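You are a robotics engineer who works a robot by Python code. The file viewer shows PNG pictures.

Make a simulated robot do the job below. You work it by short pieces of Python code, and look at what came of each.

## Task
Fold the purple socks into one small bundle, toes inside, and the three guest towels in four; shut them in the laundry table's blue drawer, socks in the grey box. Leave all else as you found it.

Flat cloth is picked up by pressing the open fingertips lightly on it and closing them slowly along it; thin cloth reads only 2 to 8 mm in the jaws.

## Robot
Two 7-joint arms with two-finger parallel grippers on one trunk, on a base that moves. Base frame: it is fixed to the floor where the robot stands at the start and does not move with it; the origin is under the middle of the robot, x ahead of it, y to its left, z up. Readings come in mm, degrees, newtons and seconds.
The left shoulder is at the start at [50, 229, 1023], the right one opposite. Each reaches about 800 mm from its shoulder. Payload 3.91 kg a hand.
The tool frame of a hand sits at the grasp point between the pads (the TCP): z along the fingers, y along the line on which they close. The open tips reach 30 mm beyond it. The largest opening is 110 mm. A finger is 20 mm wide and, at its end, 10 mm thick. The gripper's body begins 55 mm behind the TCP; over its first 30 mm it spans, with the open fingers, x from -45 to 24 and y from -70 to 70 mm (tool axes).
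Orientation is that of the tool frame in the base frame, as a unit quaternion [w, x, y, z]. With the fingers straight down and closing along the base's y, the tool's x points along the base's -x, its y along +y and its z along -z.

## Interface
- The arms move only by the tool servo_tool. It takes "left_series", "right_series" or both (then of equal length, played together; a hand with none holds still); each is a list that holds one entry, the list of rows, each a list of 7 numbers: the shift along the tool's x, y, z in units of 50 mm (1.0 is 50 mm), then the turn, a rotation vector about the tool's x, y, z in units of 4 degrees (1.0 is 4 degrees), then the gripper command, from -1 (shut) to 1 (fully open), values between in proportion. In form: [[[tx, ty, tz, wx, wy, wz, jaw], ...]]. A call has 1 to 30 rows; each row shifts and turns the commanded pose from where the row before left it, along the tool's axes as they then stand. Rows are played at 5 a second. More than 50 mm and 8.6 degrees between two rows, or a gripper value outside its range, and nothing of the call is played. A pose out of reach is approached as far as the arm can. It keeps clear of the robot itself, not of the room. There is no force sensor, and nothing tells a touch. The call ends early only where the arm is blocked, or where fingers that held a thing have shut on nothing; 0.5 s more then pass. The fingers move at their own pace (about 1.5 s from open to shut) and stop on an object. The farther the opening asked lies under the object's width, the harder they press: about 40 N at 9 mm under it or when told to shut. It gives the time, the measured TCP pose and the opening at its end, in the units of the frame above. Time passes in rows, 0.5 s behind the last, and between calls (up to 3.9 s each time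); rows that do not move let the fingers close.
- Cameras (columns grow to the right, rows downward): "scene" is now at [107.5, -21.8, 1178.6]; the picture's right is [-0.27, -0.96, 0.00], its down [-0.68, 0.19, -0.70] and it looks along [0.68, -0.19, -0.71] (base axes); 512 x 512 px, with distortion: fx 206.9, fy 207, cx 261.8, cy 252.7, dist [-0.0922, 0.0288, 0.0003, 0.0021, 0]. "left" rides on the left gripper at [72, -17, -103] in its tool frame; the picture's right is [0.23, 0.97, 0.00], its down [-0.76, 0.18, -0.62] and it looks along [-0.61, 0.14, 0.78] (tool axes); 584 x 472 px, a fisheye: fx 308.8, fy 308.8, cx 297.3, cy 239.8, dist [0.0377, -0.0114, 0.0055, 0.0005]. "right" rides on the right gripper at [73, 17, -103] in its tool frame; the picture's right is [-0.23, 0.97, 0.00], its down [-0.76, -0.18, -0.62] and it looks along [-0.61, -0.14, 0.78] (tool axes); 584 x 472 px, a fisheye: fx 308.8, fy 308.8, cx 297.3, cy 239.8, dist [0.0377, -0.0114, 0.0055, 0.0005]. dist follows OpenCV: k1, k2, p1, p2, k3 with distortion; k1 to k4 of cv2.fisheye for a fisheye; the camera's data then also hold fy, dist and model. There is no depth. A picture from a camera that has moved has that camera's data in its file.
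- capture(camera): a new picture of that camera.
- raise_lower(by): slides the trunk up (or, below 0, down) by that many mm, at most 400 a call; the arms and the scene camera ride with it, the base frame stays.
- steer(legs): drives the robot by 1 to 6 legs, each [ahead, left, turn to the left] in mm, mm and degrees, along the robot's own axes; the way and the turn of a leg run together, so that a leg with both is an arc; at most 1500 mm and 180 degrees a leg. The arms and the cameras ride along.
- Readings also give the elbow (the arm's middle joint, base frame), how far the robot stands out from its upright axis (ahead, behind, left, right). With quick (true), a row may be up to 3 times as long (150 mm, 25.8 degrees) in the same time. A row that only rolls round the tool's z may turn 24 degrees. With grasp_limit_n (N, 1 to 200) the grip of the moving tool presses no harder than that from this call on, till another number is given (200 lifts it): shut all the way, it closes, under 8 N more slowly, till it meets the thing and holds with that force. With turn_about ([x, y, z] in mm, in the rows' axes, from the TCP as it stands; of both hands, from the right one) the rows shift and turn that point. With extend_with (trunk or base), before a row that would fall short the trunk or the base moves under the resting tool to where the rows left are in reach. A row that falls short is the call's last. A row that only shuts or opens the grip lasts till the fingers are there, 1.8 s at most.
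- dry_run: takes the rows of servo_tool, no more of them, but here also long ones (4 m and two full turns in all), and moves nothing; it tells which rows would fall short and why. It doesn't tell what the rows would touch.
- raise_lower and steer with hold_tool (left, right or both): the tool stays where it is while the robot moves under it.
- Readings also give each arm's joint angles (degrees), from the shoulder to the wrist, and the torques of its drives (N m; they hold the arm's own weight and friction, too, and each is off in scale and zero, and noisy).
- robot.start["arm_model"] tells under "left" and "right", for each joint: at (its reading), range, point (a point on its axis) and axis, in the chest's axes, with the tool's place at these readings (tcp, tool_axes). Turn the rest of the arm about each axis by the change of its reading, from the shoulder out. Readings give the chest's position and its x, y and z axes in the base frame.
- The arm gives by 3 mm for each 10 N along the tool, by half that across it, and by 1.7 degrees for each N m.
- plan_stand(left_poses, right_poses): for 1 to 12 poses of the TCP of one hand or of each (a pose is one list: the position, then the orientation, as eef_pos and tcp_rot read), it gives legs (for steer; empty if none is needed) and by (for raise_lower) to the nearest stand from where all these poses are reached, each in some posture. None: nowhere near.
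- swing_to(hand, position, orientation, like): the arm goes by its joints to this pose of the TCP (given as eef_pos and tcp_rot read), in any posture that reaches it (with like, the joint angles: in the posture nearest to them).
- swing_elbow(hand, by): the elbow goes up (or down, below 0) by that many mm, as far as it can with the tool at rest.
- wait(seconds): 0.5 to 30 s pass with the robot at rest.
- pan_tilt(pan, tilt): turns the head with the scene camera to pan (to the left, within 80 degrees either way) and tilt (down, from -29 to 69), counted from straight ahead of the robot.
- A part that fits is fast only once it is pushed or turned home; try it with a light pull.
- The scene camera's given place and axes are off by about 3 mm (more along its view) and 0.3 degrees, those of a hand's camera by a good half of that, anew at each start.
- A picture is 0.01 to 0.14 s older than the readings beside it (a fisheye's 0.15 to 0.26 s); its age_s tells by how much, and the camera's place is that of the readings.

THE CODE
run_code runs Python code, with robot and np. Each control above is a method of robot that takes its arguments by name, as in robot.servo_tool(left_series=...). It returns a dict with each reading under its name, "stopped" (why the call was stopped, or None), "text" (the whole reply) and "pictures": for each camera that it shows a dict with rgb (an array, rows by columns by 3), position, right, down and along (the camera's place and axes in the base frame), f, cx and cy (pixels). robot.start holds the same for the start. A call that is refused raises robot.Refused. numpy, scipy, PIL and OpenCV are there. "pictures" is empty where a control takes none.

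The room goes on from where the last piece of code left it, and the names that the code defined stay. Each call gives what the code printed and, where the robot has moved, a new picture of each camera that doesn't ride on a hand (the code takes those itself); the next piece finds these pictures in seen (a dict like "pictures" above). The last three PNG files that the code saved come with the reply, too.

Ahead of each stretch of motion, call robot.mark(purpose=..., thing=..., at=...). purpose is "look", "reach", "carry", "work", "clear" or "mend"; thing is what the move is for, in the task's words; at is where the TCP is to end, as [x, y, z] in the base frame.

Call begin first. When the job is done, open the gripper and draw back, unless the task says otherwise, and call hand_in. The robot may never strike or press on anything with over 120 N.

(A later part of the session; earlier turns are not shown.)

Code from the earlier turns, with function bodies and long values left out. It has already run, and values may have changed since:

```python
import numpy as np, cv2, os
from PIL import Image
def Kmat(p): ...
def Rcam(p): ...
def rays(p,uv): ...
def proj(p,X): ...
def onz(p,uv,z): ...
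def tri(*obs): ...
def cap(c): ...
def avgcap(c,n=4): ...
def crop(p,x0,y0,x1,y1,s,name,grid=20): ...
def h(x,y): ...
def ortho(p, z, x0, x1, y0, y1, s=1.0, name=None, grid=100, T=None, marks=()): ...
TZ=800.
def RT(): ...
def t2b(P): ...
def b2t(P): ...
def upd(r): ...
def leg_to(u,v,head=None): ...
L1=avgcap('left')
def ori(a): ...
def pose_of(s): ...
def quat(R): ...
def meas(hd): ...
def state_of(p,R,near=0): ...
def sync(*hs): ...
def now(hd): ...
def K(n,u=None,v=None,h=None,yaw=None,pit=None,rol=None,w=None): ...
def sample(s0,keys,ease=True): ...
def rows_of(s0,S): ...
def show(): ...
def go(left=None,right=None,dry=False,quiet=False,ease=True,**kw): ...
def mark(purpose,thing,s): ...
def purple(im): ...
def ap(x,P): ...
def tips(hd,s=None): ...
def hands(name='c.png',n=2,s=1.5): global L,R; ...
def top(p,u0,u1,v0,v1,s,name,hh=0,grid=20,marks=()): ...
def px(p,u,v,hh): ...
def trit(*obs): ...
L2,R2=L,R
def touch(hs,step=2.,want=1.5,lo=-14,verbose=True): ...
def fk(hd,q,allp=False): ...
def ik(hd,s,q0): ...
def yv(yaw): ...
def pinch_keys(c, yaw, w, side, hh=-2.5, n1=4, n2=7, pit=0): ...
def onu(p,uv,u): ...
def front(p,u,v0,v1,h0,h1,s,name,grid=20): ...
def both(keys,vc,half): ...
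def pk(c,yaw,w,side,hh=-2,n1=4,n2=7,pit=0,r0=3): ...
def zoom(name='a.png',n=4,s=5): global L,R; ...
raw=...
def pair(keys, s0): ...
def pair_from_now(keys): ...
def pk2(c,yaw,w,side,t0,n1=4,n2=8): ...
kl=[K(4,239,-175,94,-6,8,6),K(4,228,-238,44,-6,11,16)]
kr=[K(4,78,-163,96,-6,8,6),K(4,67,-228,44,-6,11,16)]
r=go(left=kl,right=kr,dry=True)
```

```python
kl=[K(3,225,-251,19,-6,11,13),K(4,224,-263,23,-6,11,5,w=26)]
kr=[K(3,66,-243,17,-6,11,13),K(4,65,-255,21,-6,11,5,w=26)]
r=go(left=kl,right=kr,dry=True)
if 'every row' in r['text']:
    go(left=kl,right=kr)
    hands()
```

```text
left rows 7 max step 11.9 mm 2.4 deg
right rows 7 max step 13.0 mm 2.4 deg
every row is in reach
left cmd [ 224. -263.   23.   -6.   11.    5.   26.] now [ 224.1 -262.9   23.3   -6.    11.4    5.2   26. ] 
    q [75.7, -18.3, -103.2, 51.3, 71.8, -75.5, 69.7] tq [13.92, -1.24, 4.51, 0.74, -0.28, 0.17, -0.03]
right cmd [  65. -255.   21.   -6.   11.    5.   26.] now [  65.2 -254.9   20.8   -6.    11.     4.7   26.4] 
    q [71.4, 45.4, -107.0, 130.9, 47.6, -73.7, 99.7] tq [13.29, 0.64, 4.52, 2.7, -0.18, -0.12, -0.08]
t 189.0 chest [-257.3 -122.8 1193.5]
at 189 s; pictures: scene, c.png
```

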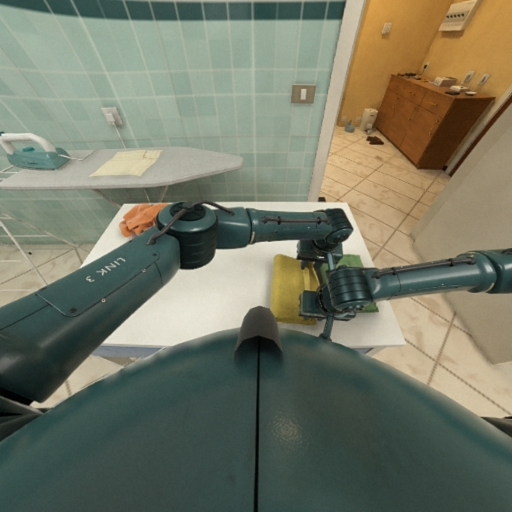

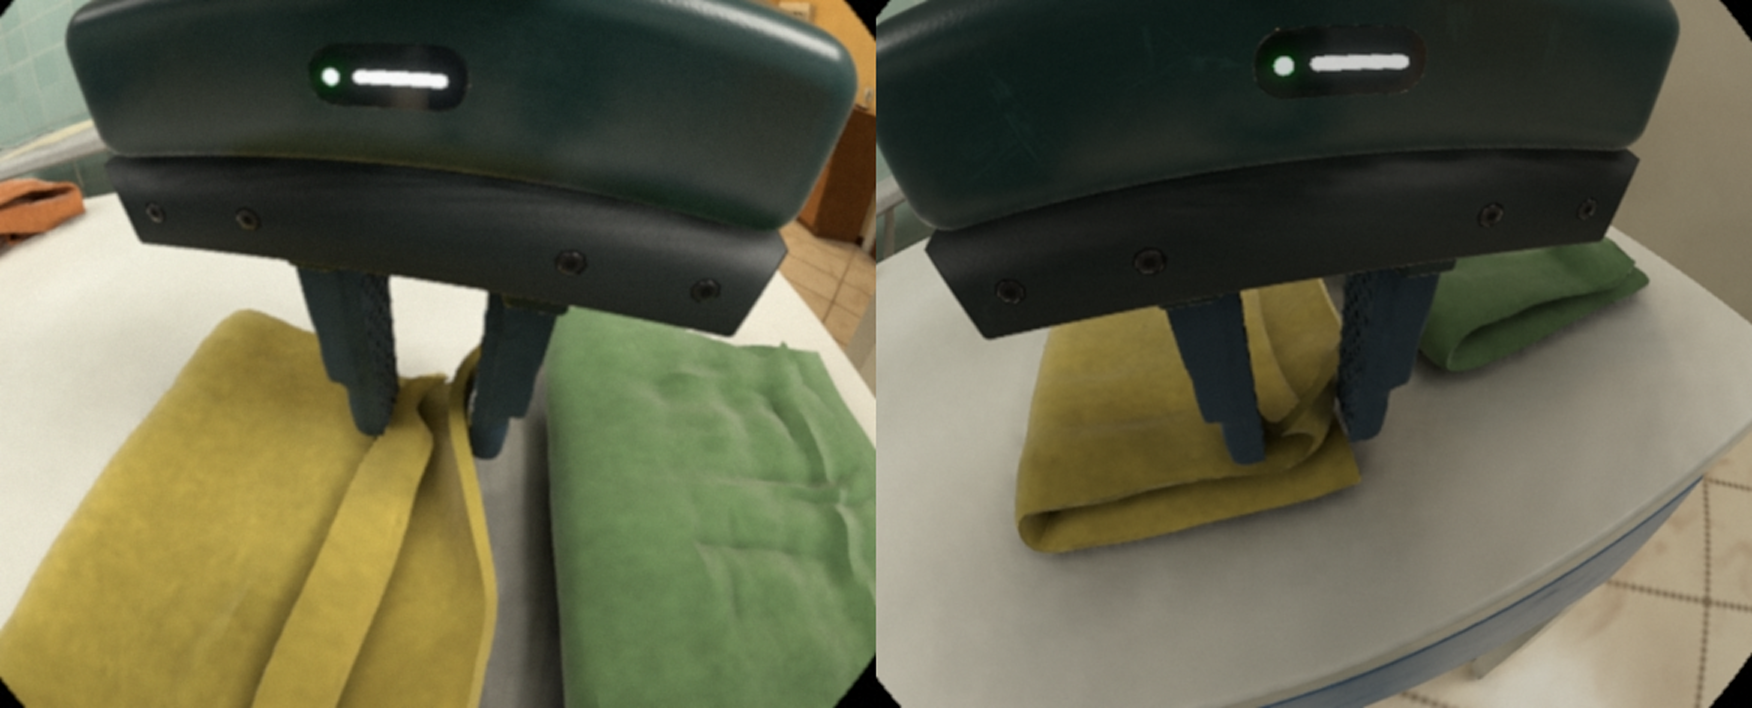

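```python
kl=[K(4,223,-268,24,-6,11,-13),K(4,221,-289,26,-6,11,-15),K(3,222,-292,60,-6,11,-12)]
kr=[K(4,66,-260,22,-6,11,-13),K(4,64,-279,24,-6,11,-15),K(3,66,-283,60,-6,11,-12)]
r=go(left=kl,right=kr,dry=True)
if 'every row' in r['text']:
    mark('work','yellow guest towel',[64,-279,24,-6,11,-15])
    go(left=kl,right=kr)
    hands()
```

```text
left rows 11 max step 15.4 mm 5.8 deg
right rows 11 max step 16.4 mm 5.8 deg
every row is in reach
left cmd [ 222. -292.   60.   -6.   11.  -12.   26.] now [ 221.6 -292.2   59.7   -6.    11.1  -11.8   25.7] 
    q [76.7, -9.3, -95.7, 63.7, 73.4, -66.2, 69.2] tq [14.76, -1.44, 5.34, 0.7, 0.02, 0.17, -0.09]
right cmd [  66. -283.   60.   -6.   11.  -12.   26.] now [  65.2 -283.6   60.    -6.    10.8  -12.3   26.4] 
    q [78.0, 37.7, -105.4, 130.4, 59.9, -93.8, 103.8] tq [14.85, 0.78, 4.87, 2.35, -0.08, -0.48, -0.07]
t 191.6 chest [-257.3 -122.7 1192.5]
at 192 s; pictures: scene, c.png
```

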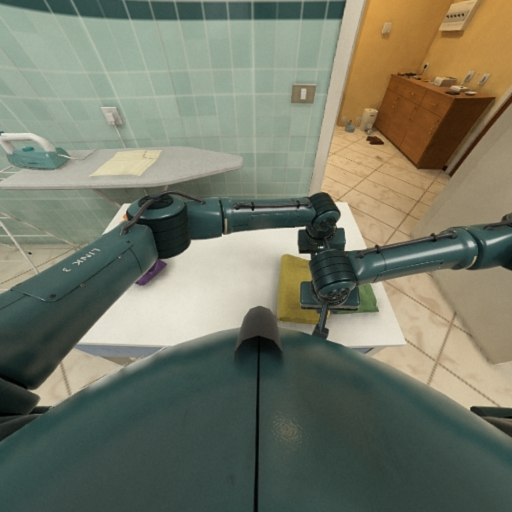

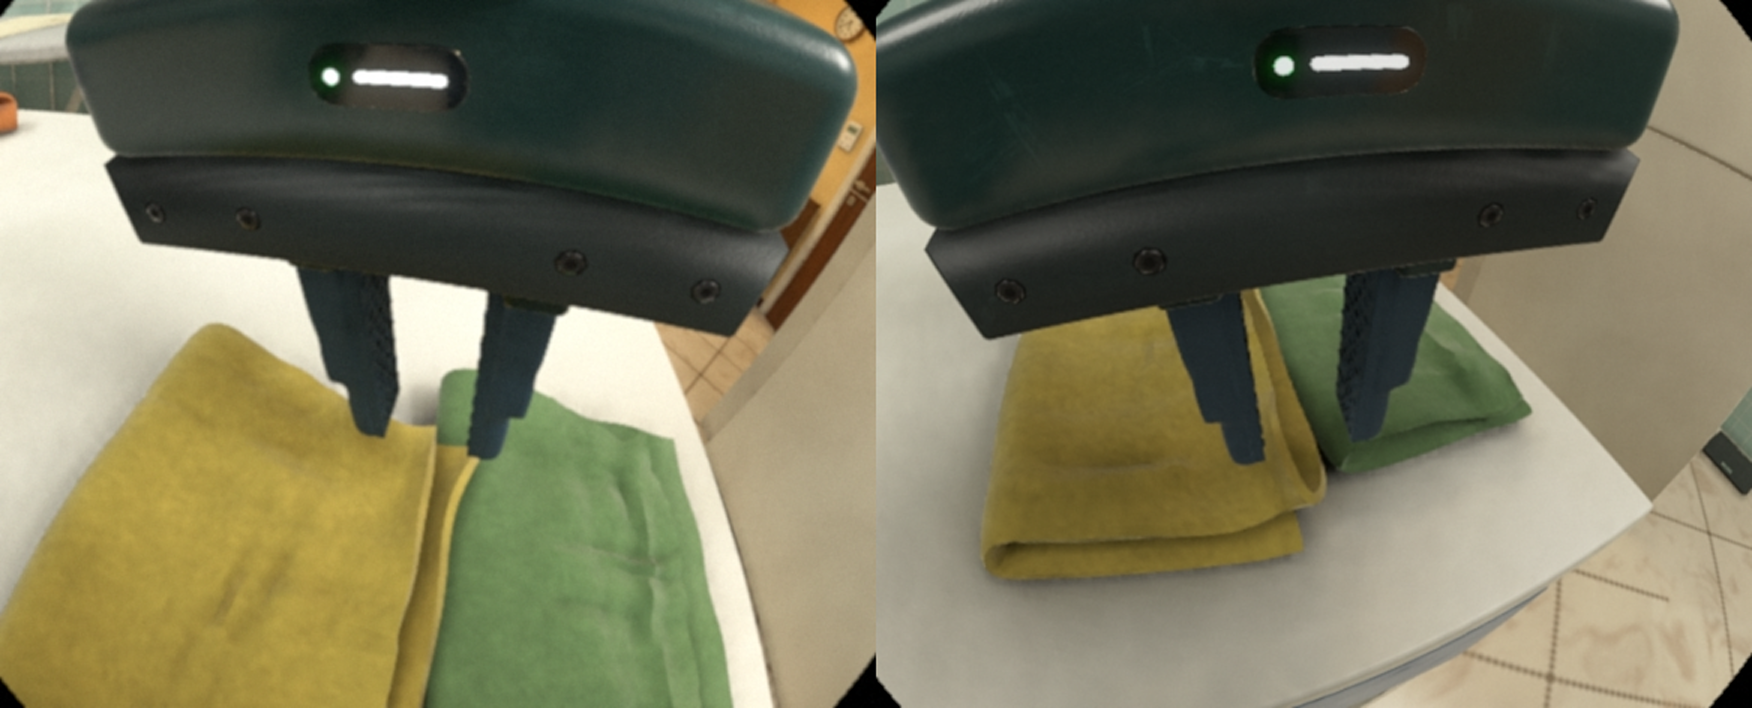

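```python
Ly,Ry=L,R
top(L,130,320,-360,-120,3.5,'a.png',15)
mark('reach','orange guest towel',[300,-60,200,0,13,0])
kl=[K(8,290,-90,200,0,13,0,w=42)]
kr=[K(8,130,-270,200,0,13,0,w=42)]
r=go(left=kl,right=kr,dry=True)
if 'every row' in r['text']:
    go(left=kl,right=kr)
    hands(); S=avgcap('scene',3); top(S,0,340,-480,-80,3,'b.png',15)
```

```text
left rows 8 max step 39.4 mm 2.3 deg
right rows 8 max step 24.3 mm 2.3 deg
every row is in reach
left cmd [290. -90. 200.   0.  13.   0.  42.] now [289.9 -90.4 200.3   0.1  13.1  -0.   41.9] 
    q [94.4, 16.2, -92.3, 81.4, 82.5, -84.0, 65.8] tq [14.84, 0.36, 5.58, -0.38, -0.27, 0.12, -0.01]
right cmd [ 130. -270.  200.    0.   13.    0.   42.] now [ 130.5 -269.8  200.4    0.1   13.2    0.1   42.2] 
    q [93.3, 46.9, -88.9, 128.8, 80.9, -89.3, 81.8] tq [14.14, -0.21, 5.4, -0.55, -0.27, -0.12, -0.06]
t 193.7 chest [-257.3 -123.  1192.9]
at 194 s; pictures: scene, a.png, c.png, b.png
```

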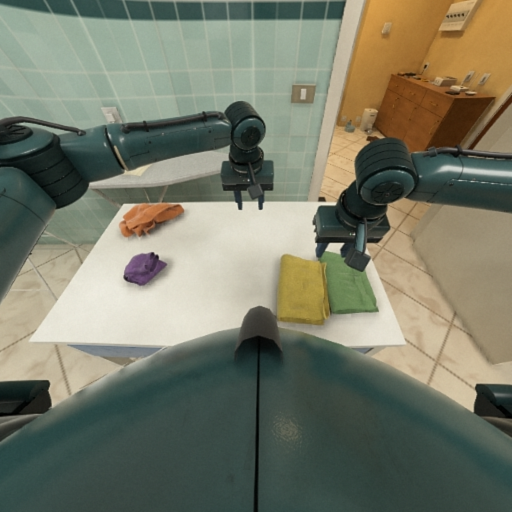

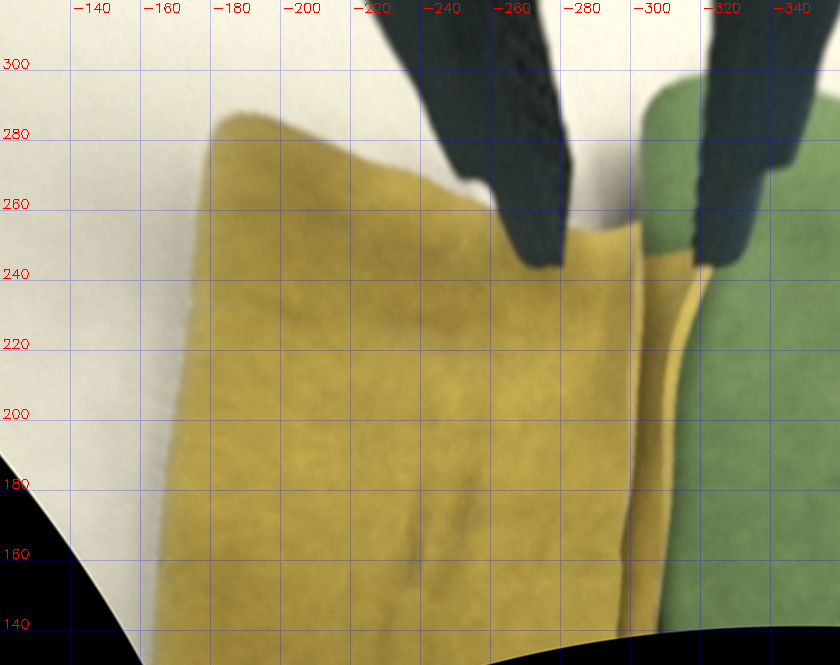

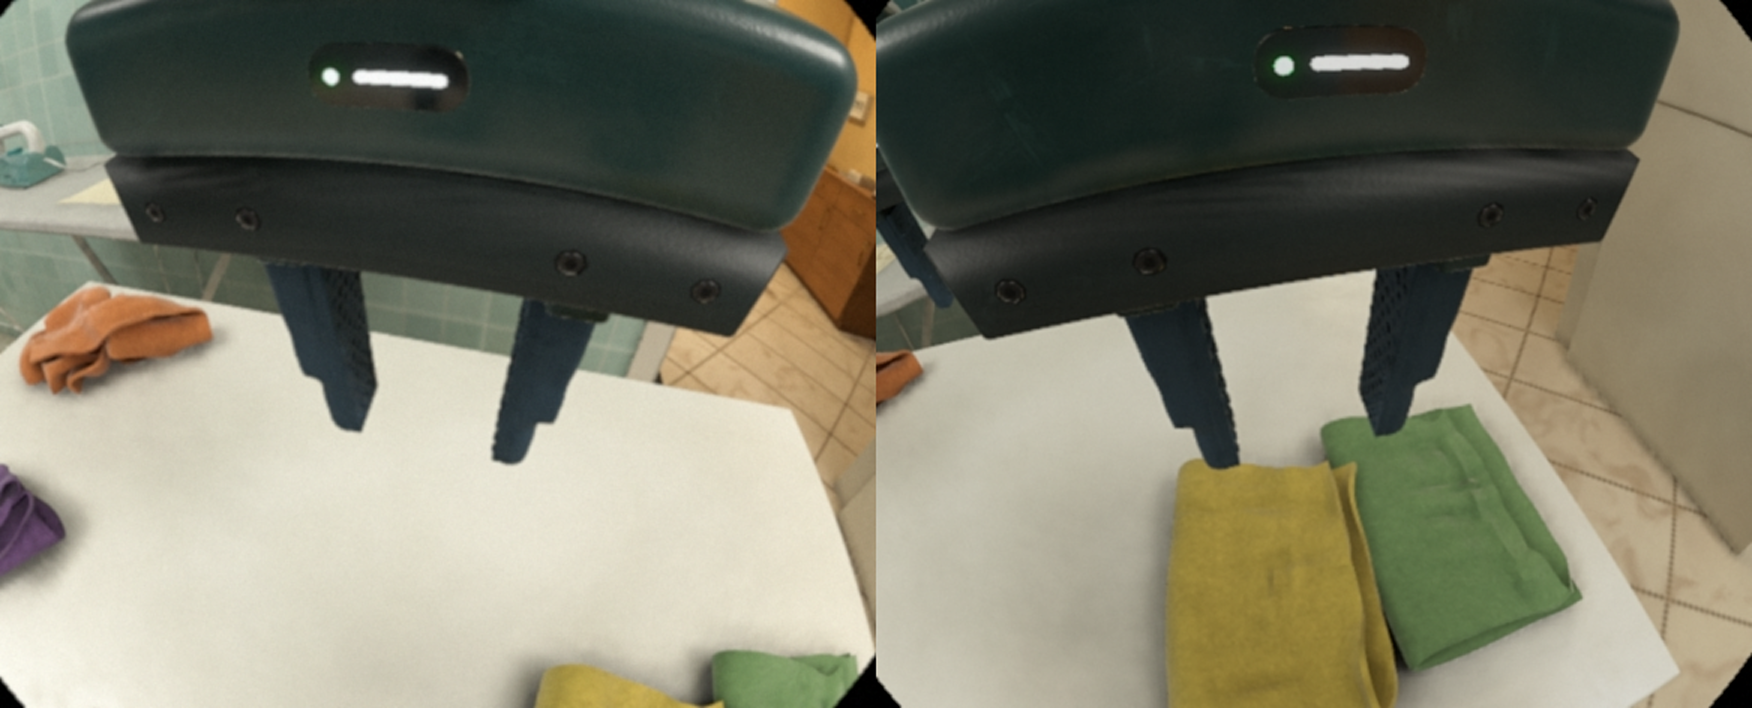

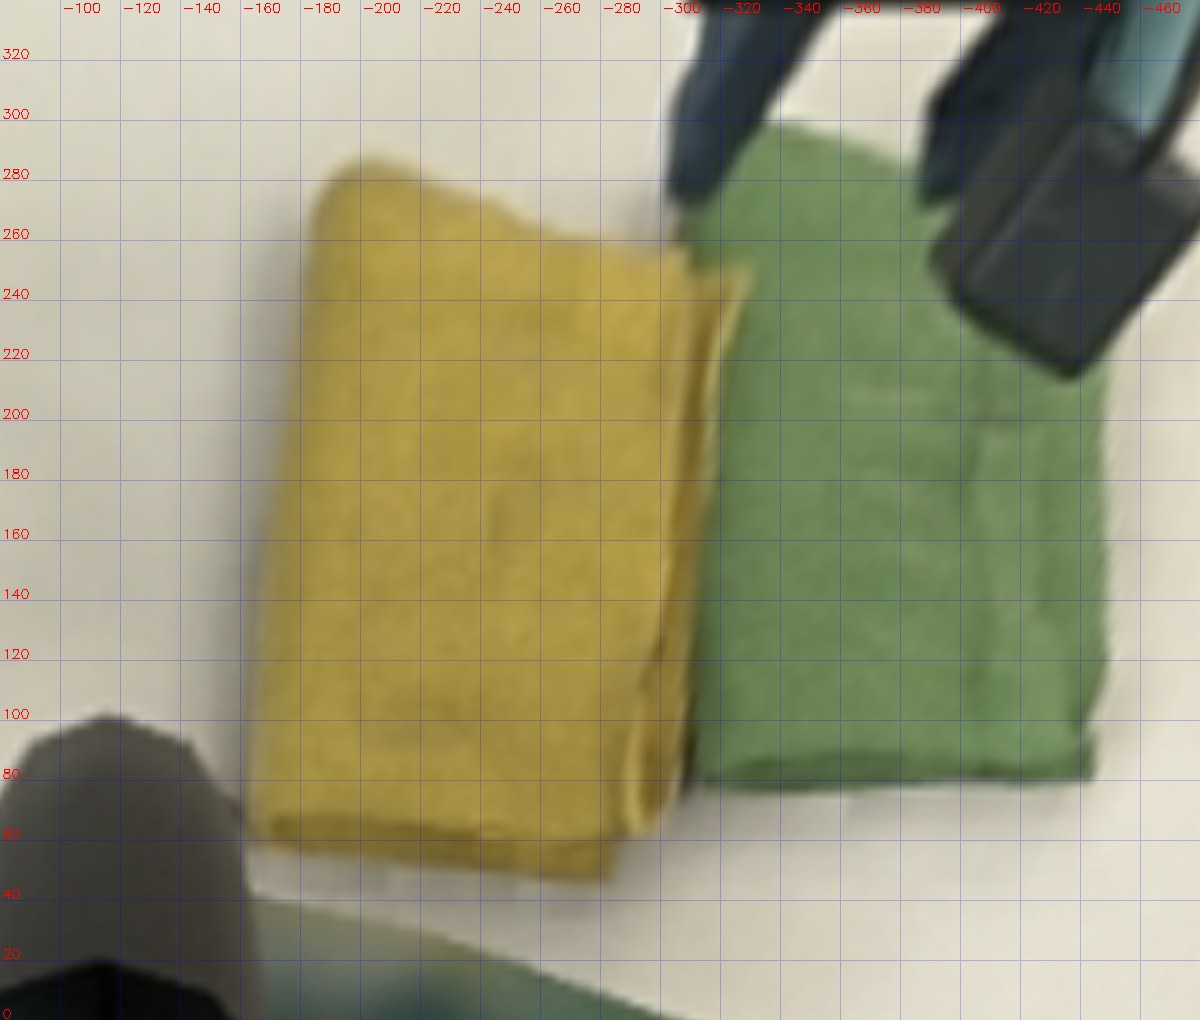

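```python
mark('reach','orange guest towel',[350,345,130,0,13,0])
r=upd(robot.steer(legs=[leg_to(-240,70)])); print(r['stopped']); sync()
S=avgcap('scene',4); So=S
kl=[K(8,335,345,140,0,13,0,w=70)]
go(left=kl)
hands(n=3); Lo=L; top(L,340,620,160,500,4,'a.png',15); top(So,340,620,160,500,4,'b.png',15)
```

```text
None
left cmd [335. 345. 140.   0.  13.   0.  70.] now [335.  346.  139.4  -0.   13.1  -0.   69.8] 
    q [87.5, 46.7, -93.3, 84.1, 80.6, -74.4, 39.0] tq [14.01, 0.5, 6.15, -0.15, -0.2, 0.23, -0.05]
right cmd [146.6 -76.1 199.9   0.1  13.2   0.1  42. ] now [146.6 -75.8 199.9   0.1  13.2   0.1  42.2] 
    q [93.3, 46.9, -89.0, 128.9, 80.8, -89.3, 81.9] tq [14.97, -0.92, 5.49, -0.88, -0.22, -0.14, -0.08]
t 198.1 chest [-240.7   71.3 1192.7]
at 198 s; pictures: scene, c.png, a.png, b.png
```

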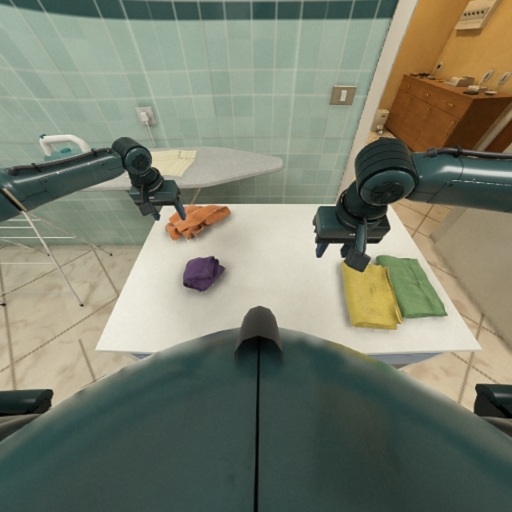

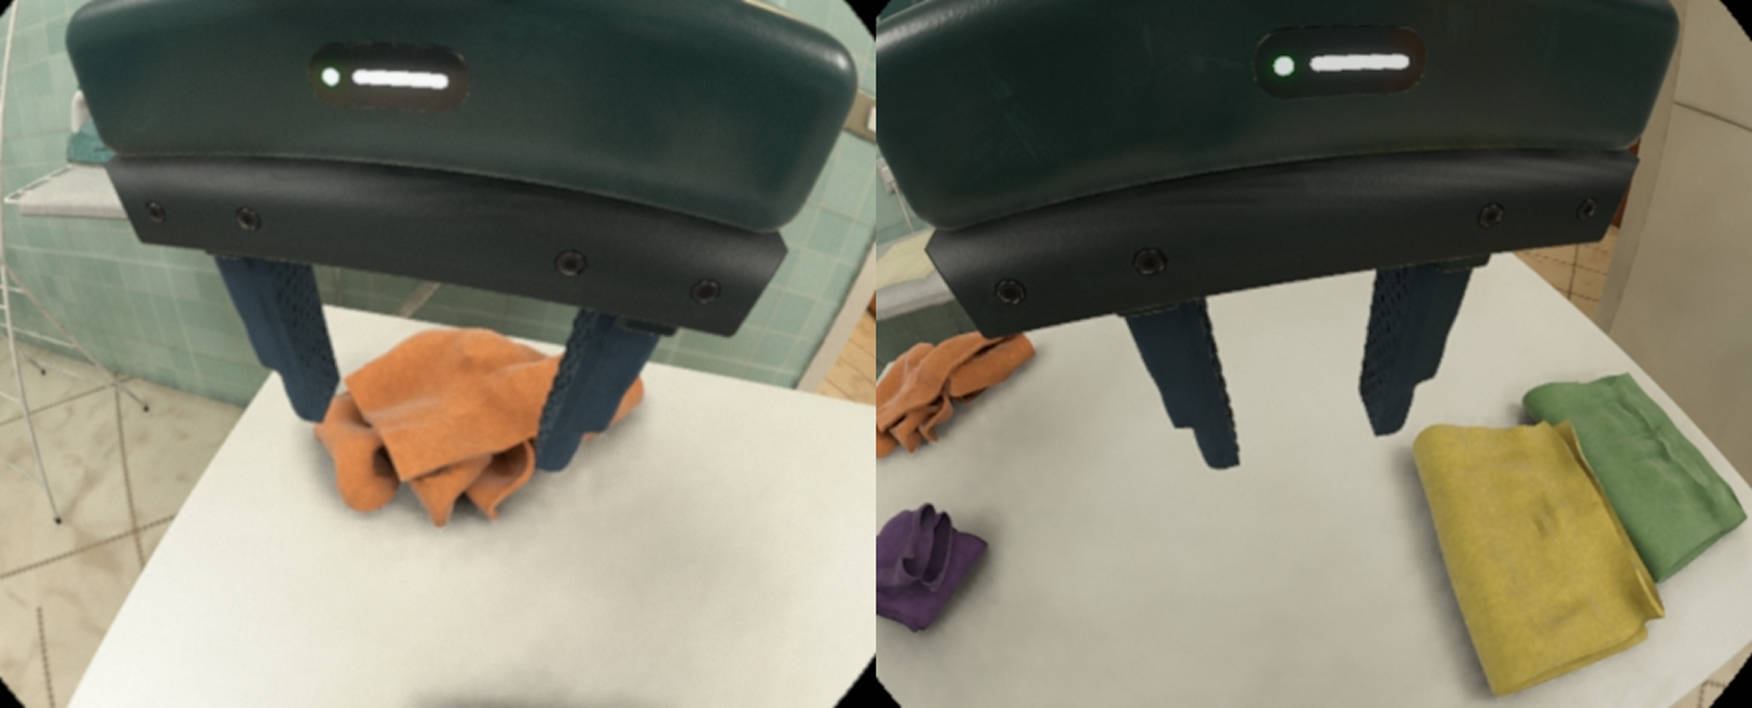

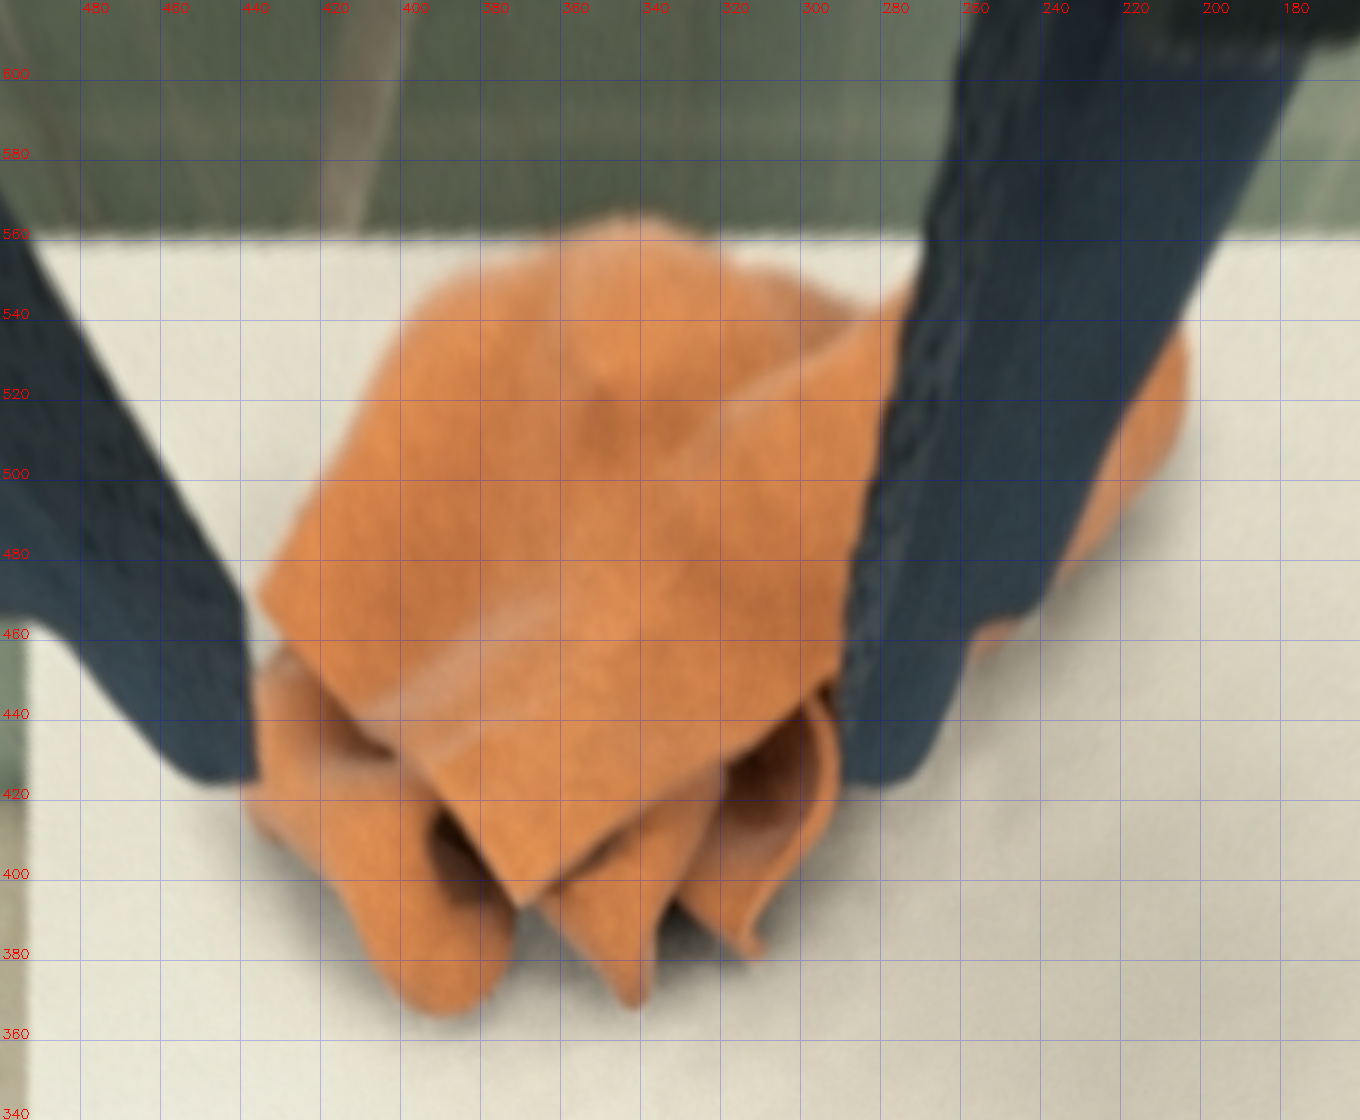

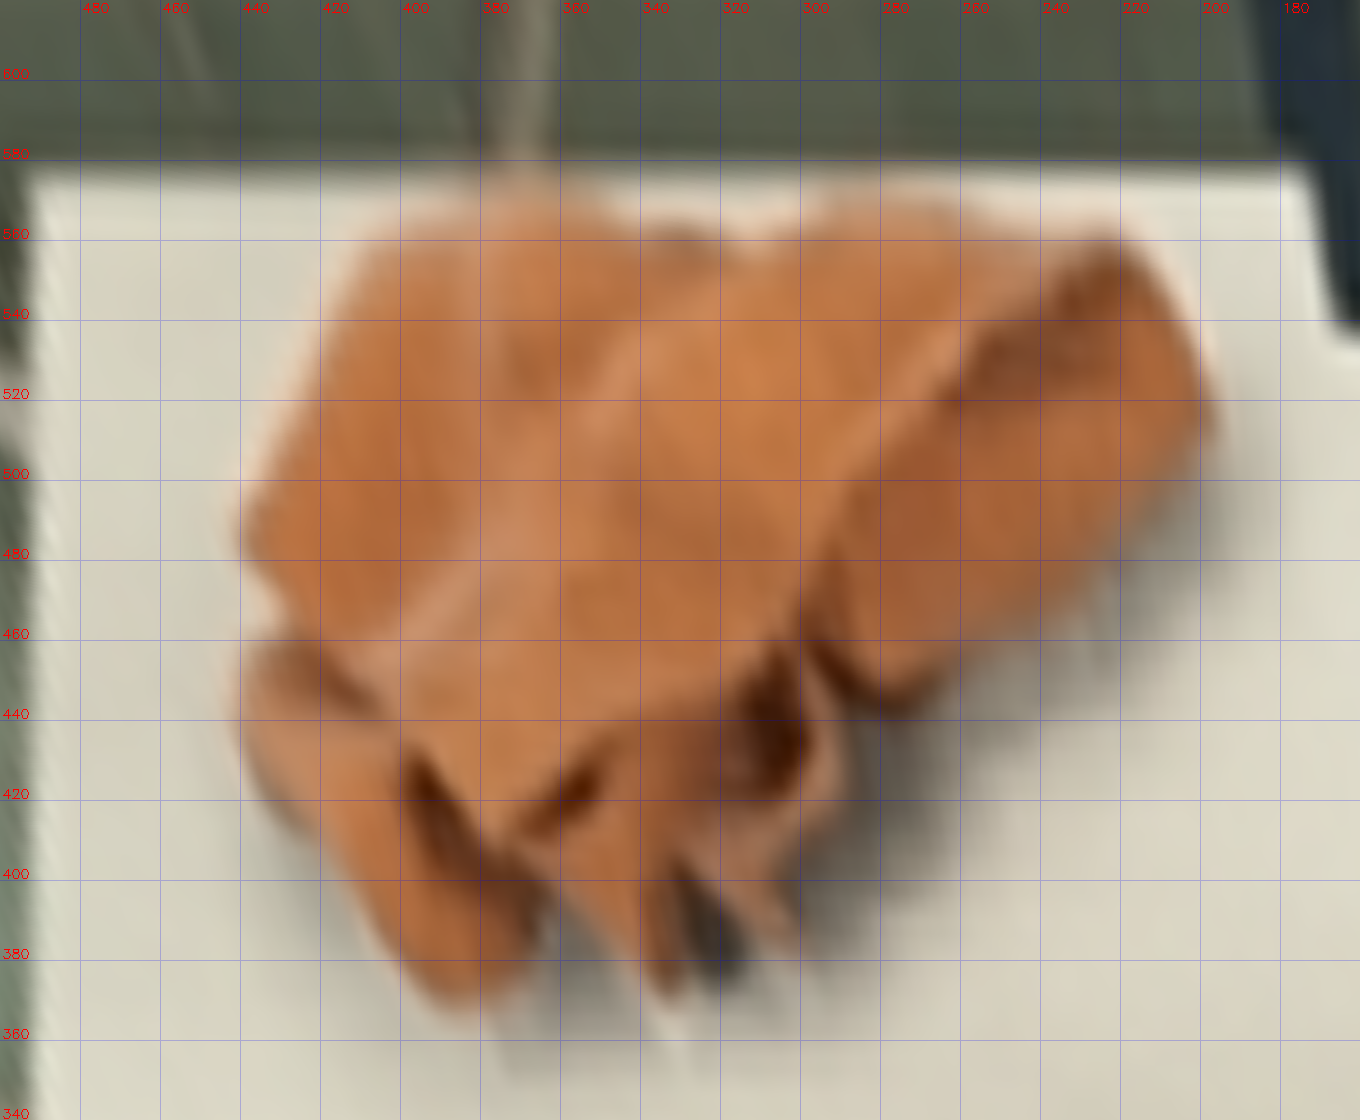

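```python
Ro=R
print('D1',trit((Lo,(393,370,15)),(So,(408,376,15))))
print('left bend',trit((Lo,(470,435,15)),(So,(485,441,15))))
print('pleat tip',trit((Lo,(368,341,15)),(So,(371,333,15))))
print('D2',trit((Lo,(380,310,15)),(So,(382,301,15))))
print('lump',trit((Lo,(366,388,15)),(So,(367,384,15))))
print(b2t(Lo['position']),b2t(So['position']),b2t(L1['position']))
top(L1,340,620,160,500,4,'a.png',15)
Image.fromarray(np.hstack([raw(Lo,410,360,25,60,8),raw(L2,430,340,25,60,8)])).save('b.png')
```

```text
D1 (array([381. , 364.2,  37.6]), array([3.4, 3.4]))
left bend (array([444.8, 420.5,  44.9]), array([3.8, 3.8]))
pleat tip (array([376.7, 339.4,   5.3]), array([3.5, 3.5]))
D2 (array([390.7, 307.3,   2.5]), array([3., 3.]))
lump (array([369.9, 387.9,  10.4]), array([1.8, 1.8]))
[ 234.4  329.4 1051.9] [-134.5   70.5 1341.4] [ 203.6  113.5 1203.1]
at 198 s; pictures: a.png, b.png
```

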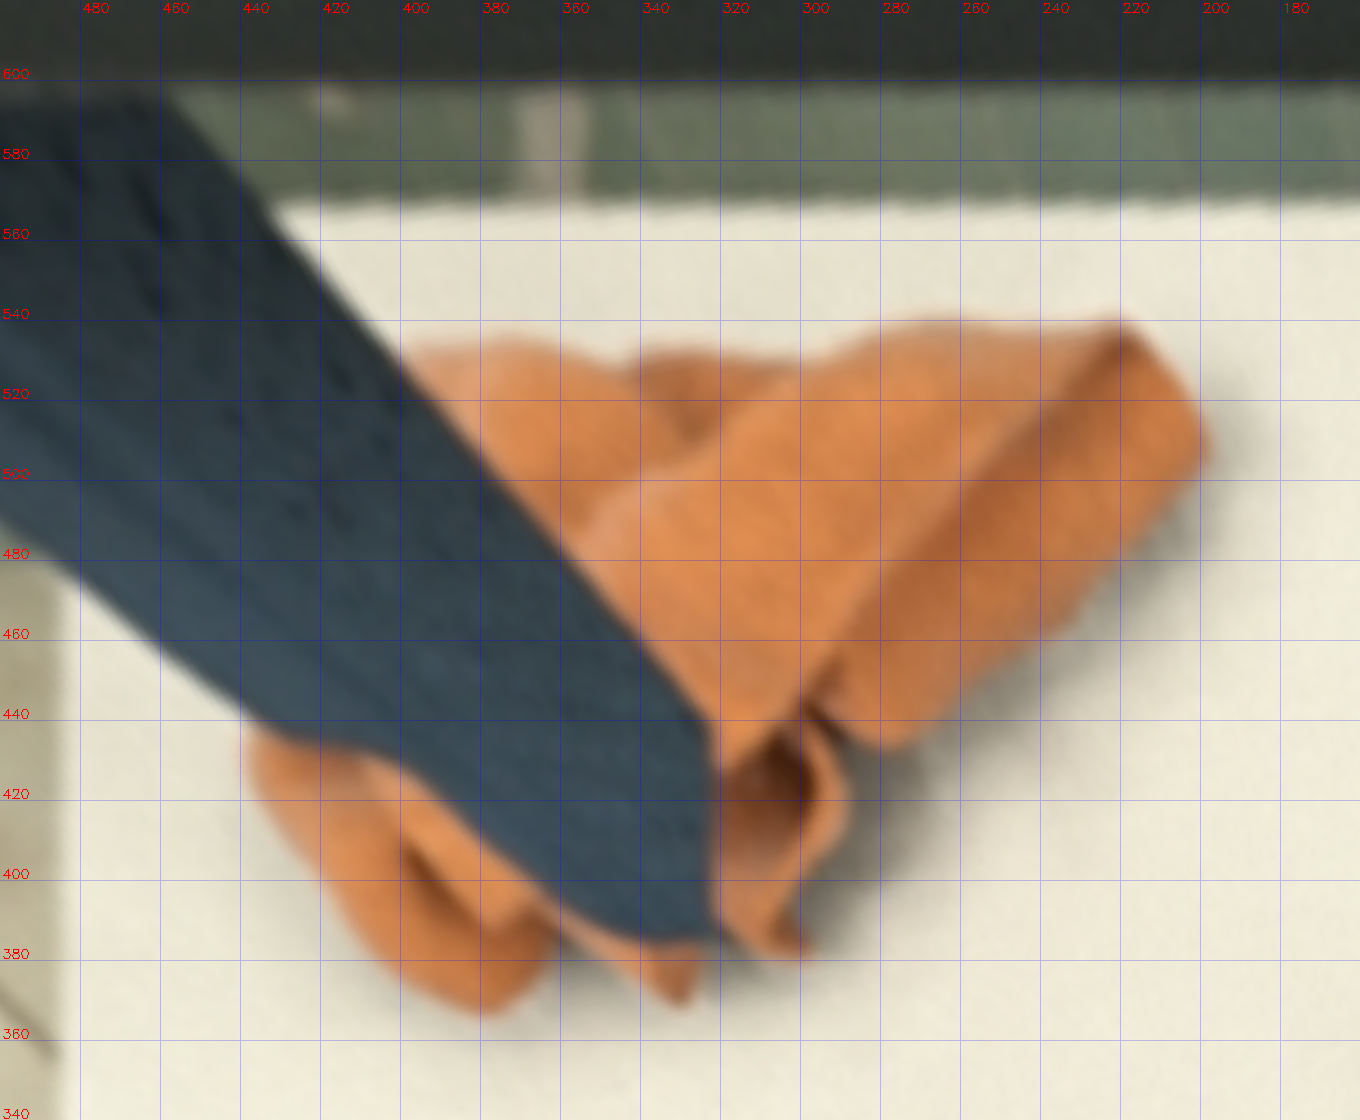

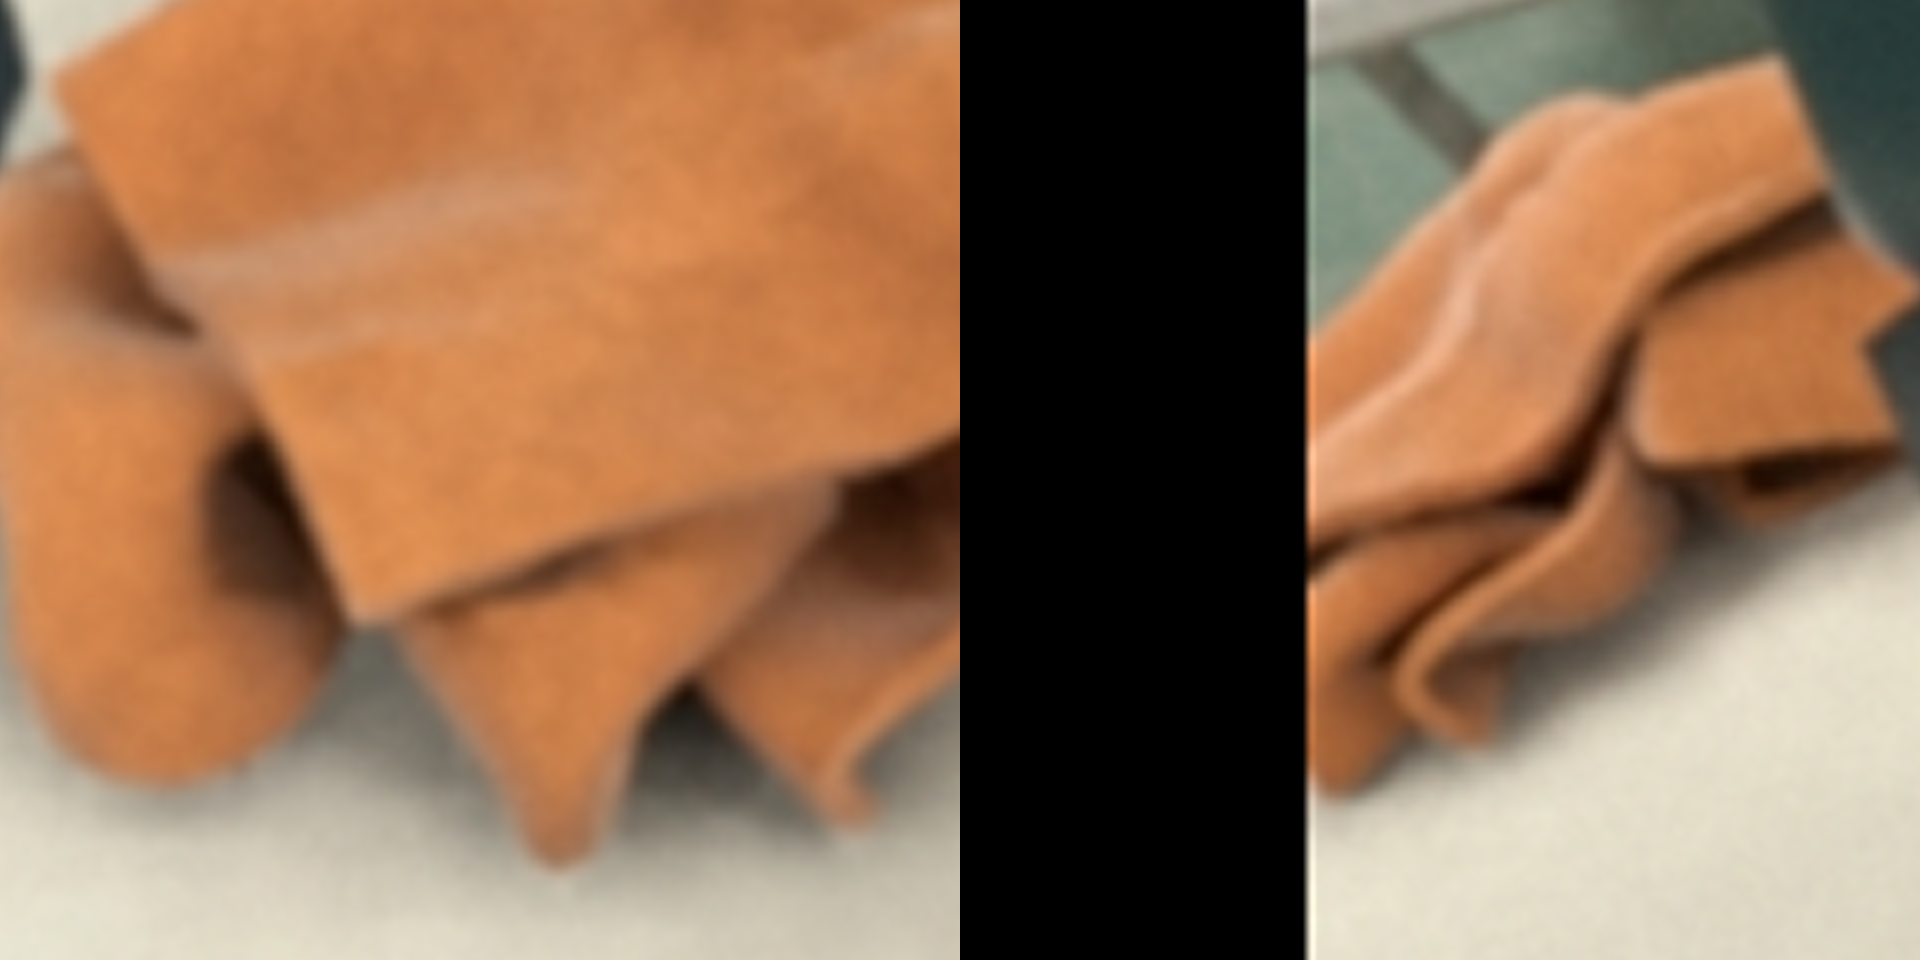

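```python
kl=[K(11,350,362,110,-72,3,36,w=46),K(6,368,369,72,-97,0,48)]
r=go(left=kl,dry=True)
if 'every row' in r['text']:
    mark('reach','orange guest towel',[406,364,37,-97,0,48])
    go(left=kl)
    hands(n=3); zoom()
```

```text
left rows 17 max step 9.4 mm 8.3 deg
every row is in reach
left cmd [368. 369.  72. -97.  -0.  48.  46.] now [367.3 368.7  71.1 -96.8   0.1  47.9  45. ] 
    q [82.4, 56.4, -111.8, 95.1, 29.0, -31.5, -16.1] tq [12.36, 1.63, 5.95, 0.38, -0.48, 0.36, -0.12]
right cmd [146.6 -76.1 199.9   0.1  13.2   0.1  42. ] now [146.7 -75.7 199.9   0.1  13.2   0.1  42.2] 
    q [93.4, 46.9, -88.9, 128.9, 81.0, -89.4, 81.9] tq [14.6, -0.78, 5.54, -0.89, -0.22, -0.13, -0.11]
t 201.9 chest [-240.8   71.1 1192. ]
at 202 s; pictures: scene, c.png, a.png
```

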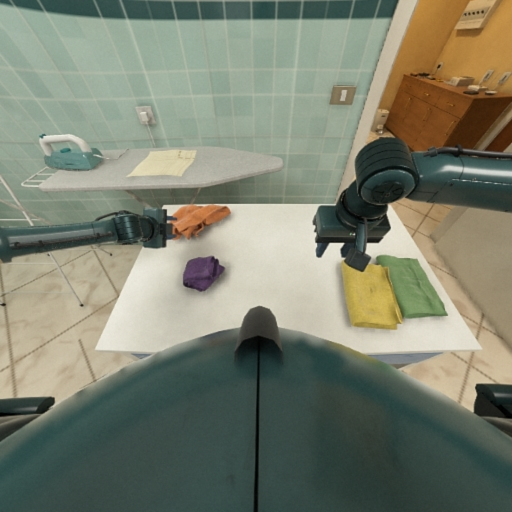

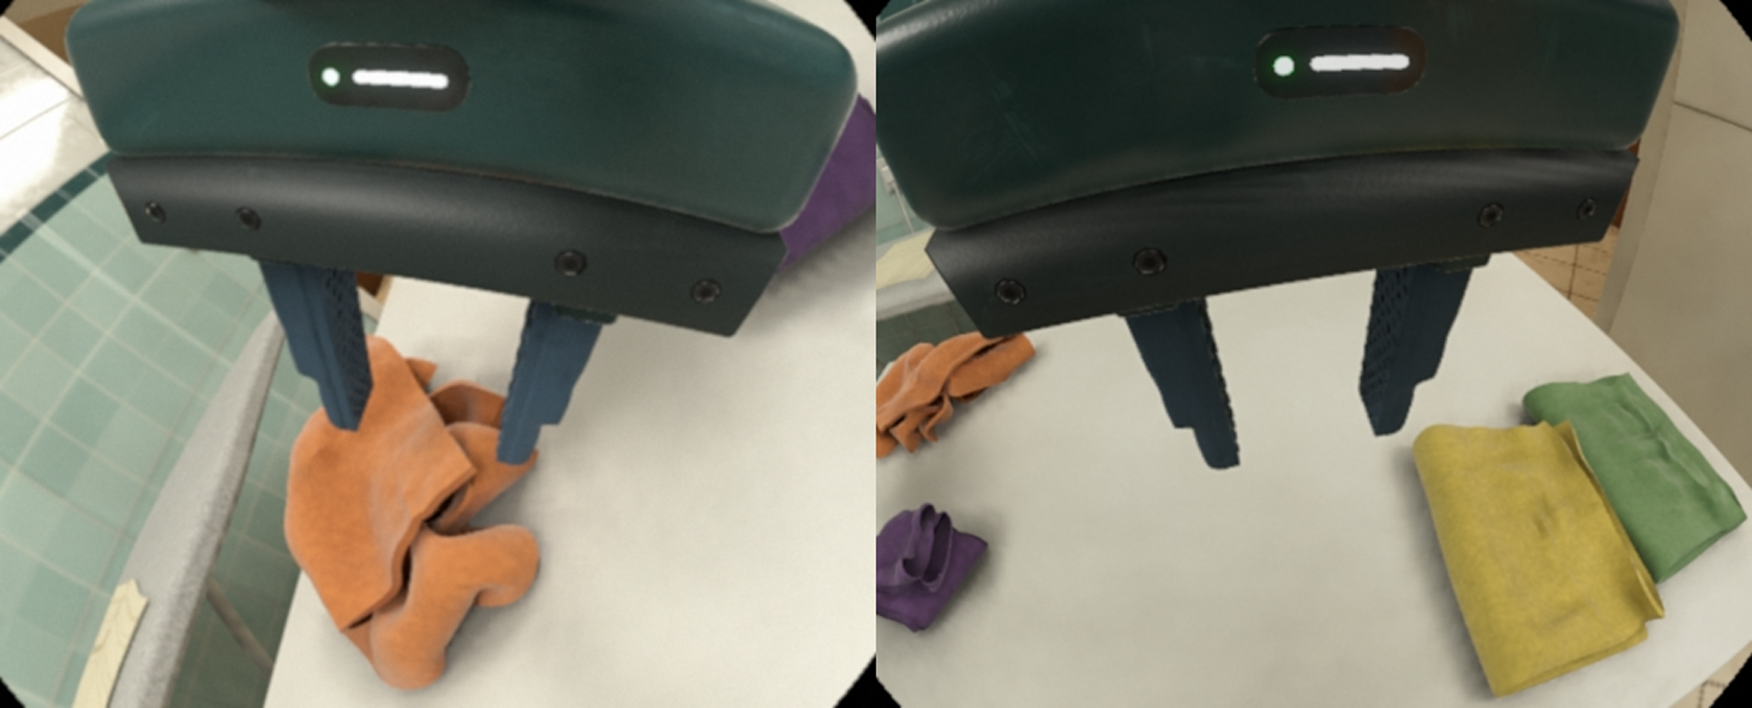

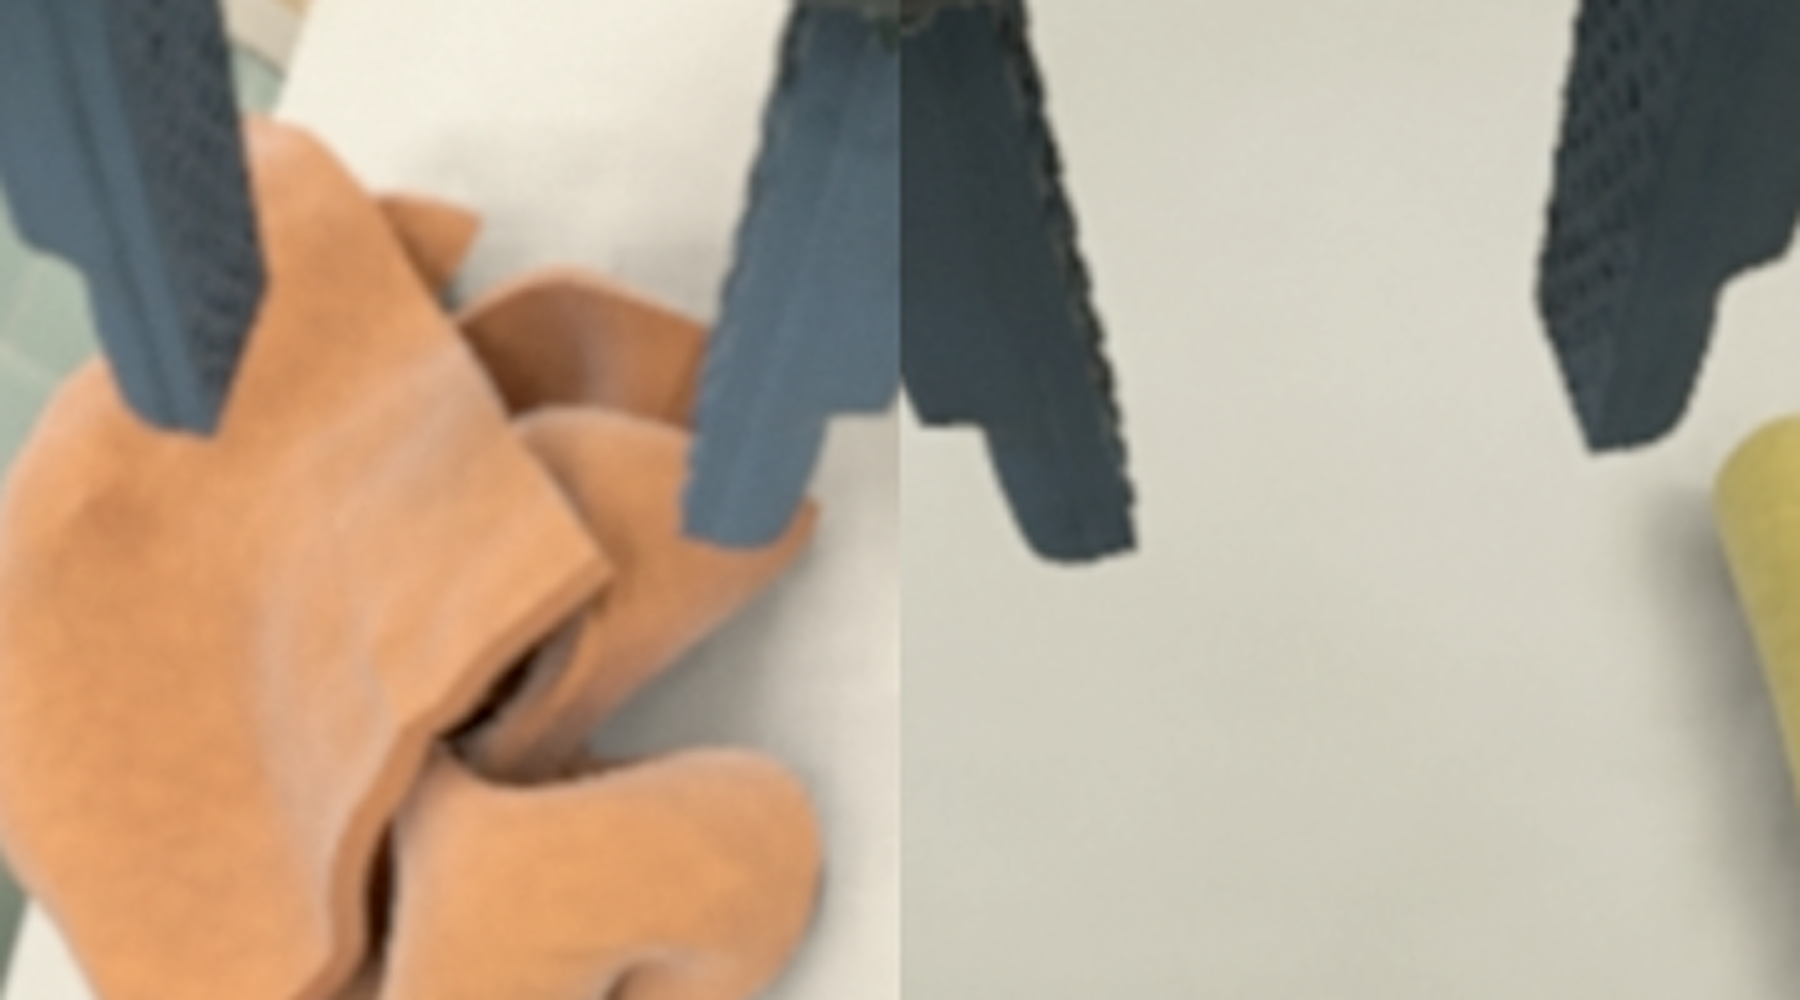

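```python
def zpx(x,y): # zoom picture (left half) -> raw pixel
    return (583-(195+(x+.5)/5-.5),471-(200+(y+.5)/5-.5))
def trp(*obs):
    X,e=tri(*obs); t=b2t(X); t[2]-=TZ; return t,e
print('D1',trp((L,zpx(610,568)),(Lo,px(Lo,393,370,15))))
print('pleat tip',trp((L,zpx(816,505)),(Lo,px(Lo,368,341,15))))
print('pleat knee',trp((L,zpx(598,615)),(Lo,px(Lo,396,364,15))))
print('left kink',trp((L,zpx(405,725)),(Lo,px(Lo,427,393,15))))
print('right edge pt',trp((L,zpx(515,422)),(Lo,px(Lo,428,320,15))))
print('left bend',trp((L,(583-343/1.5,471-630/1.5)),(Lo,px(Lo,470,435,15))))
```

```text
D1 (array([379.3, 366.5,  35.2]), array([0.1, 0.1]))
pleat tip (array([375.9, 341.7,   0.5]), array([0.2, 0.2]))
pleat knee (array([391.9, 363.2,  22.6]), array([0.9, 0.9]))
left kink (array([402.7, 384.9,  43.5]), array([0.9, 0.9]))
right edge pt (array([422.5, 319.7,  18.9]), array([1.9, 1.9]))
left bend (array([452.9, 427.2,  31.5]), array([0.6, 0.6]))
at 202 s; pictures: none, as the robot has not moved
```

```python
go(left=[K(4,379,368,42,w=36),K(4,406,364,42)])
zoom()
```

```text
left cmd [406. 364.  42. -97.  -0.  48.  36.] now [406.2 363.8  42.2 -96.8  -0.   47.9  35.3] 
    q [79.0, 48.3, -111.7, 82.0, 30.7, -26.1, -16.8] tq [14.15, 1.88, 5.34, 0.38, -0.31, 0.29, -0.11]
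right cmd [146.6 -76.1 199.9   0.1  13.2   0.1  42. ] now [146.7 -75.7 199.9   0.1  13.2   0.1  42.2] 
    q [93.4, 46.9, -88.9, 128.9, 81.0, -89.4, 81.9] tq [14.69, -0.31, 5.52, -0.9, -0.22, -0.11, -0.1]
t 203.9 chest [-240.8   71.1 1192. ]
at 204 s; pictures: scene, a.png
```

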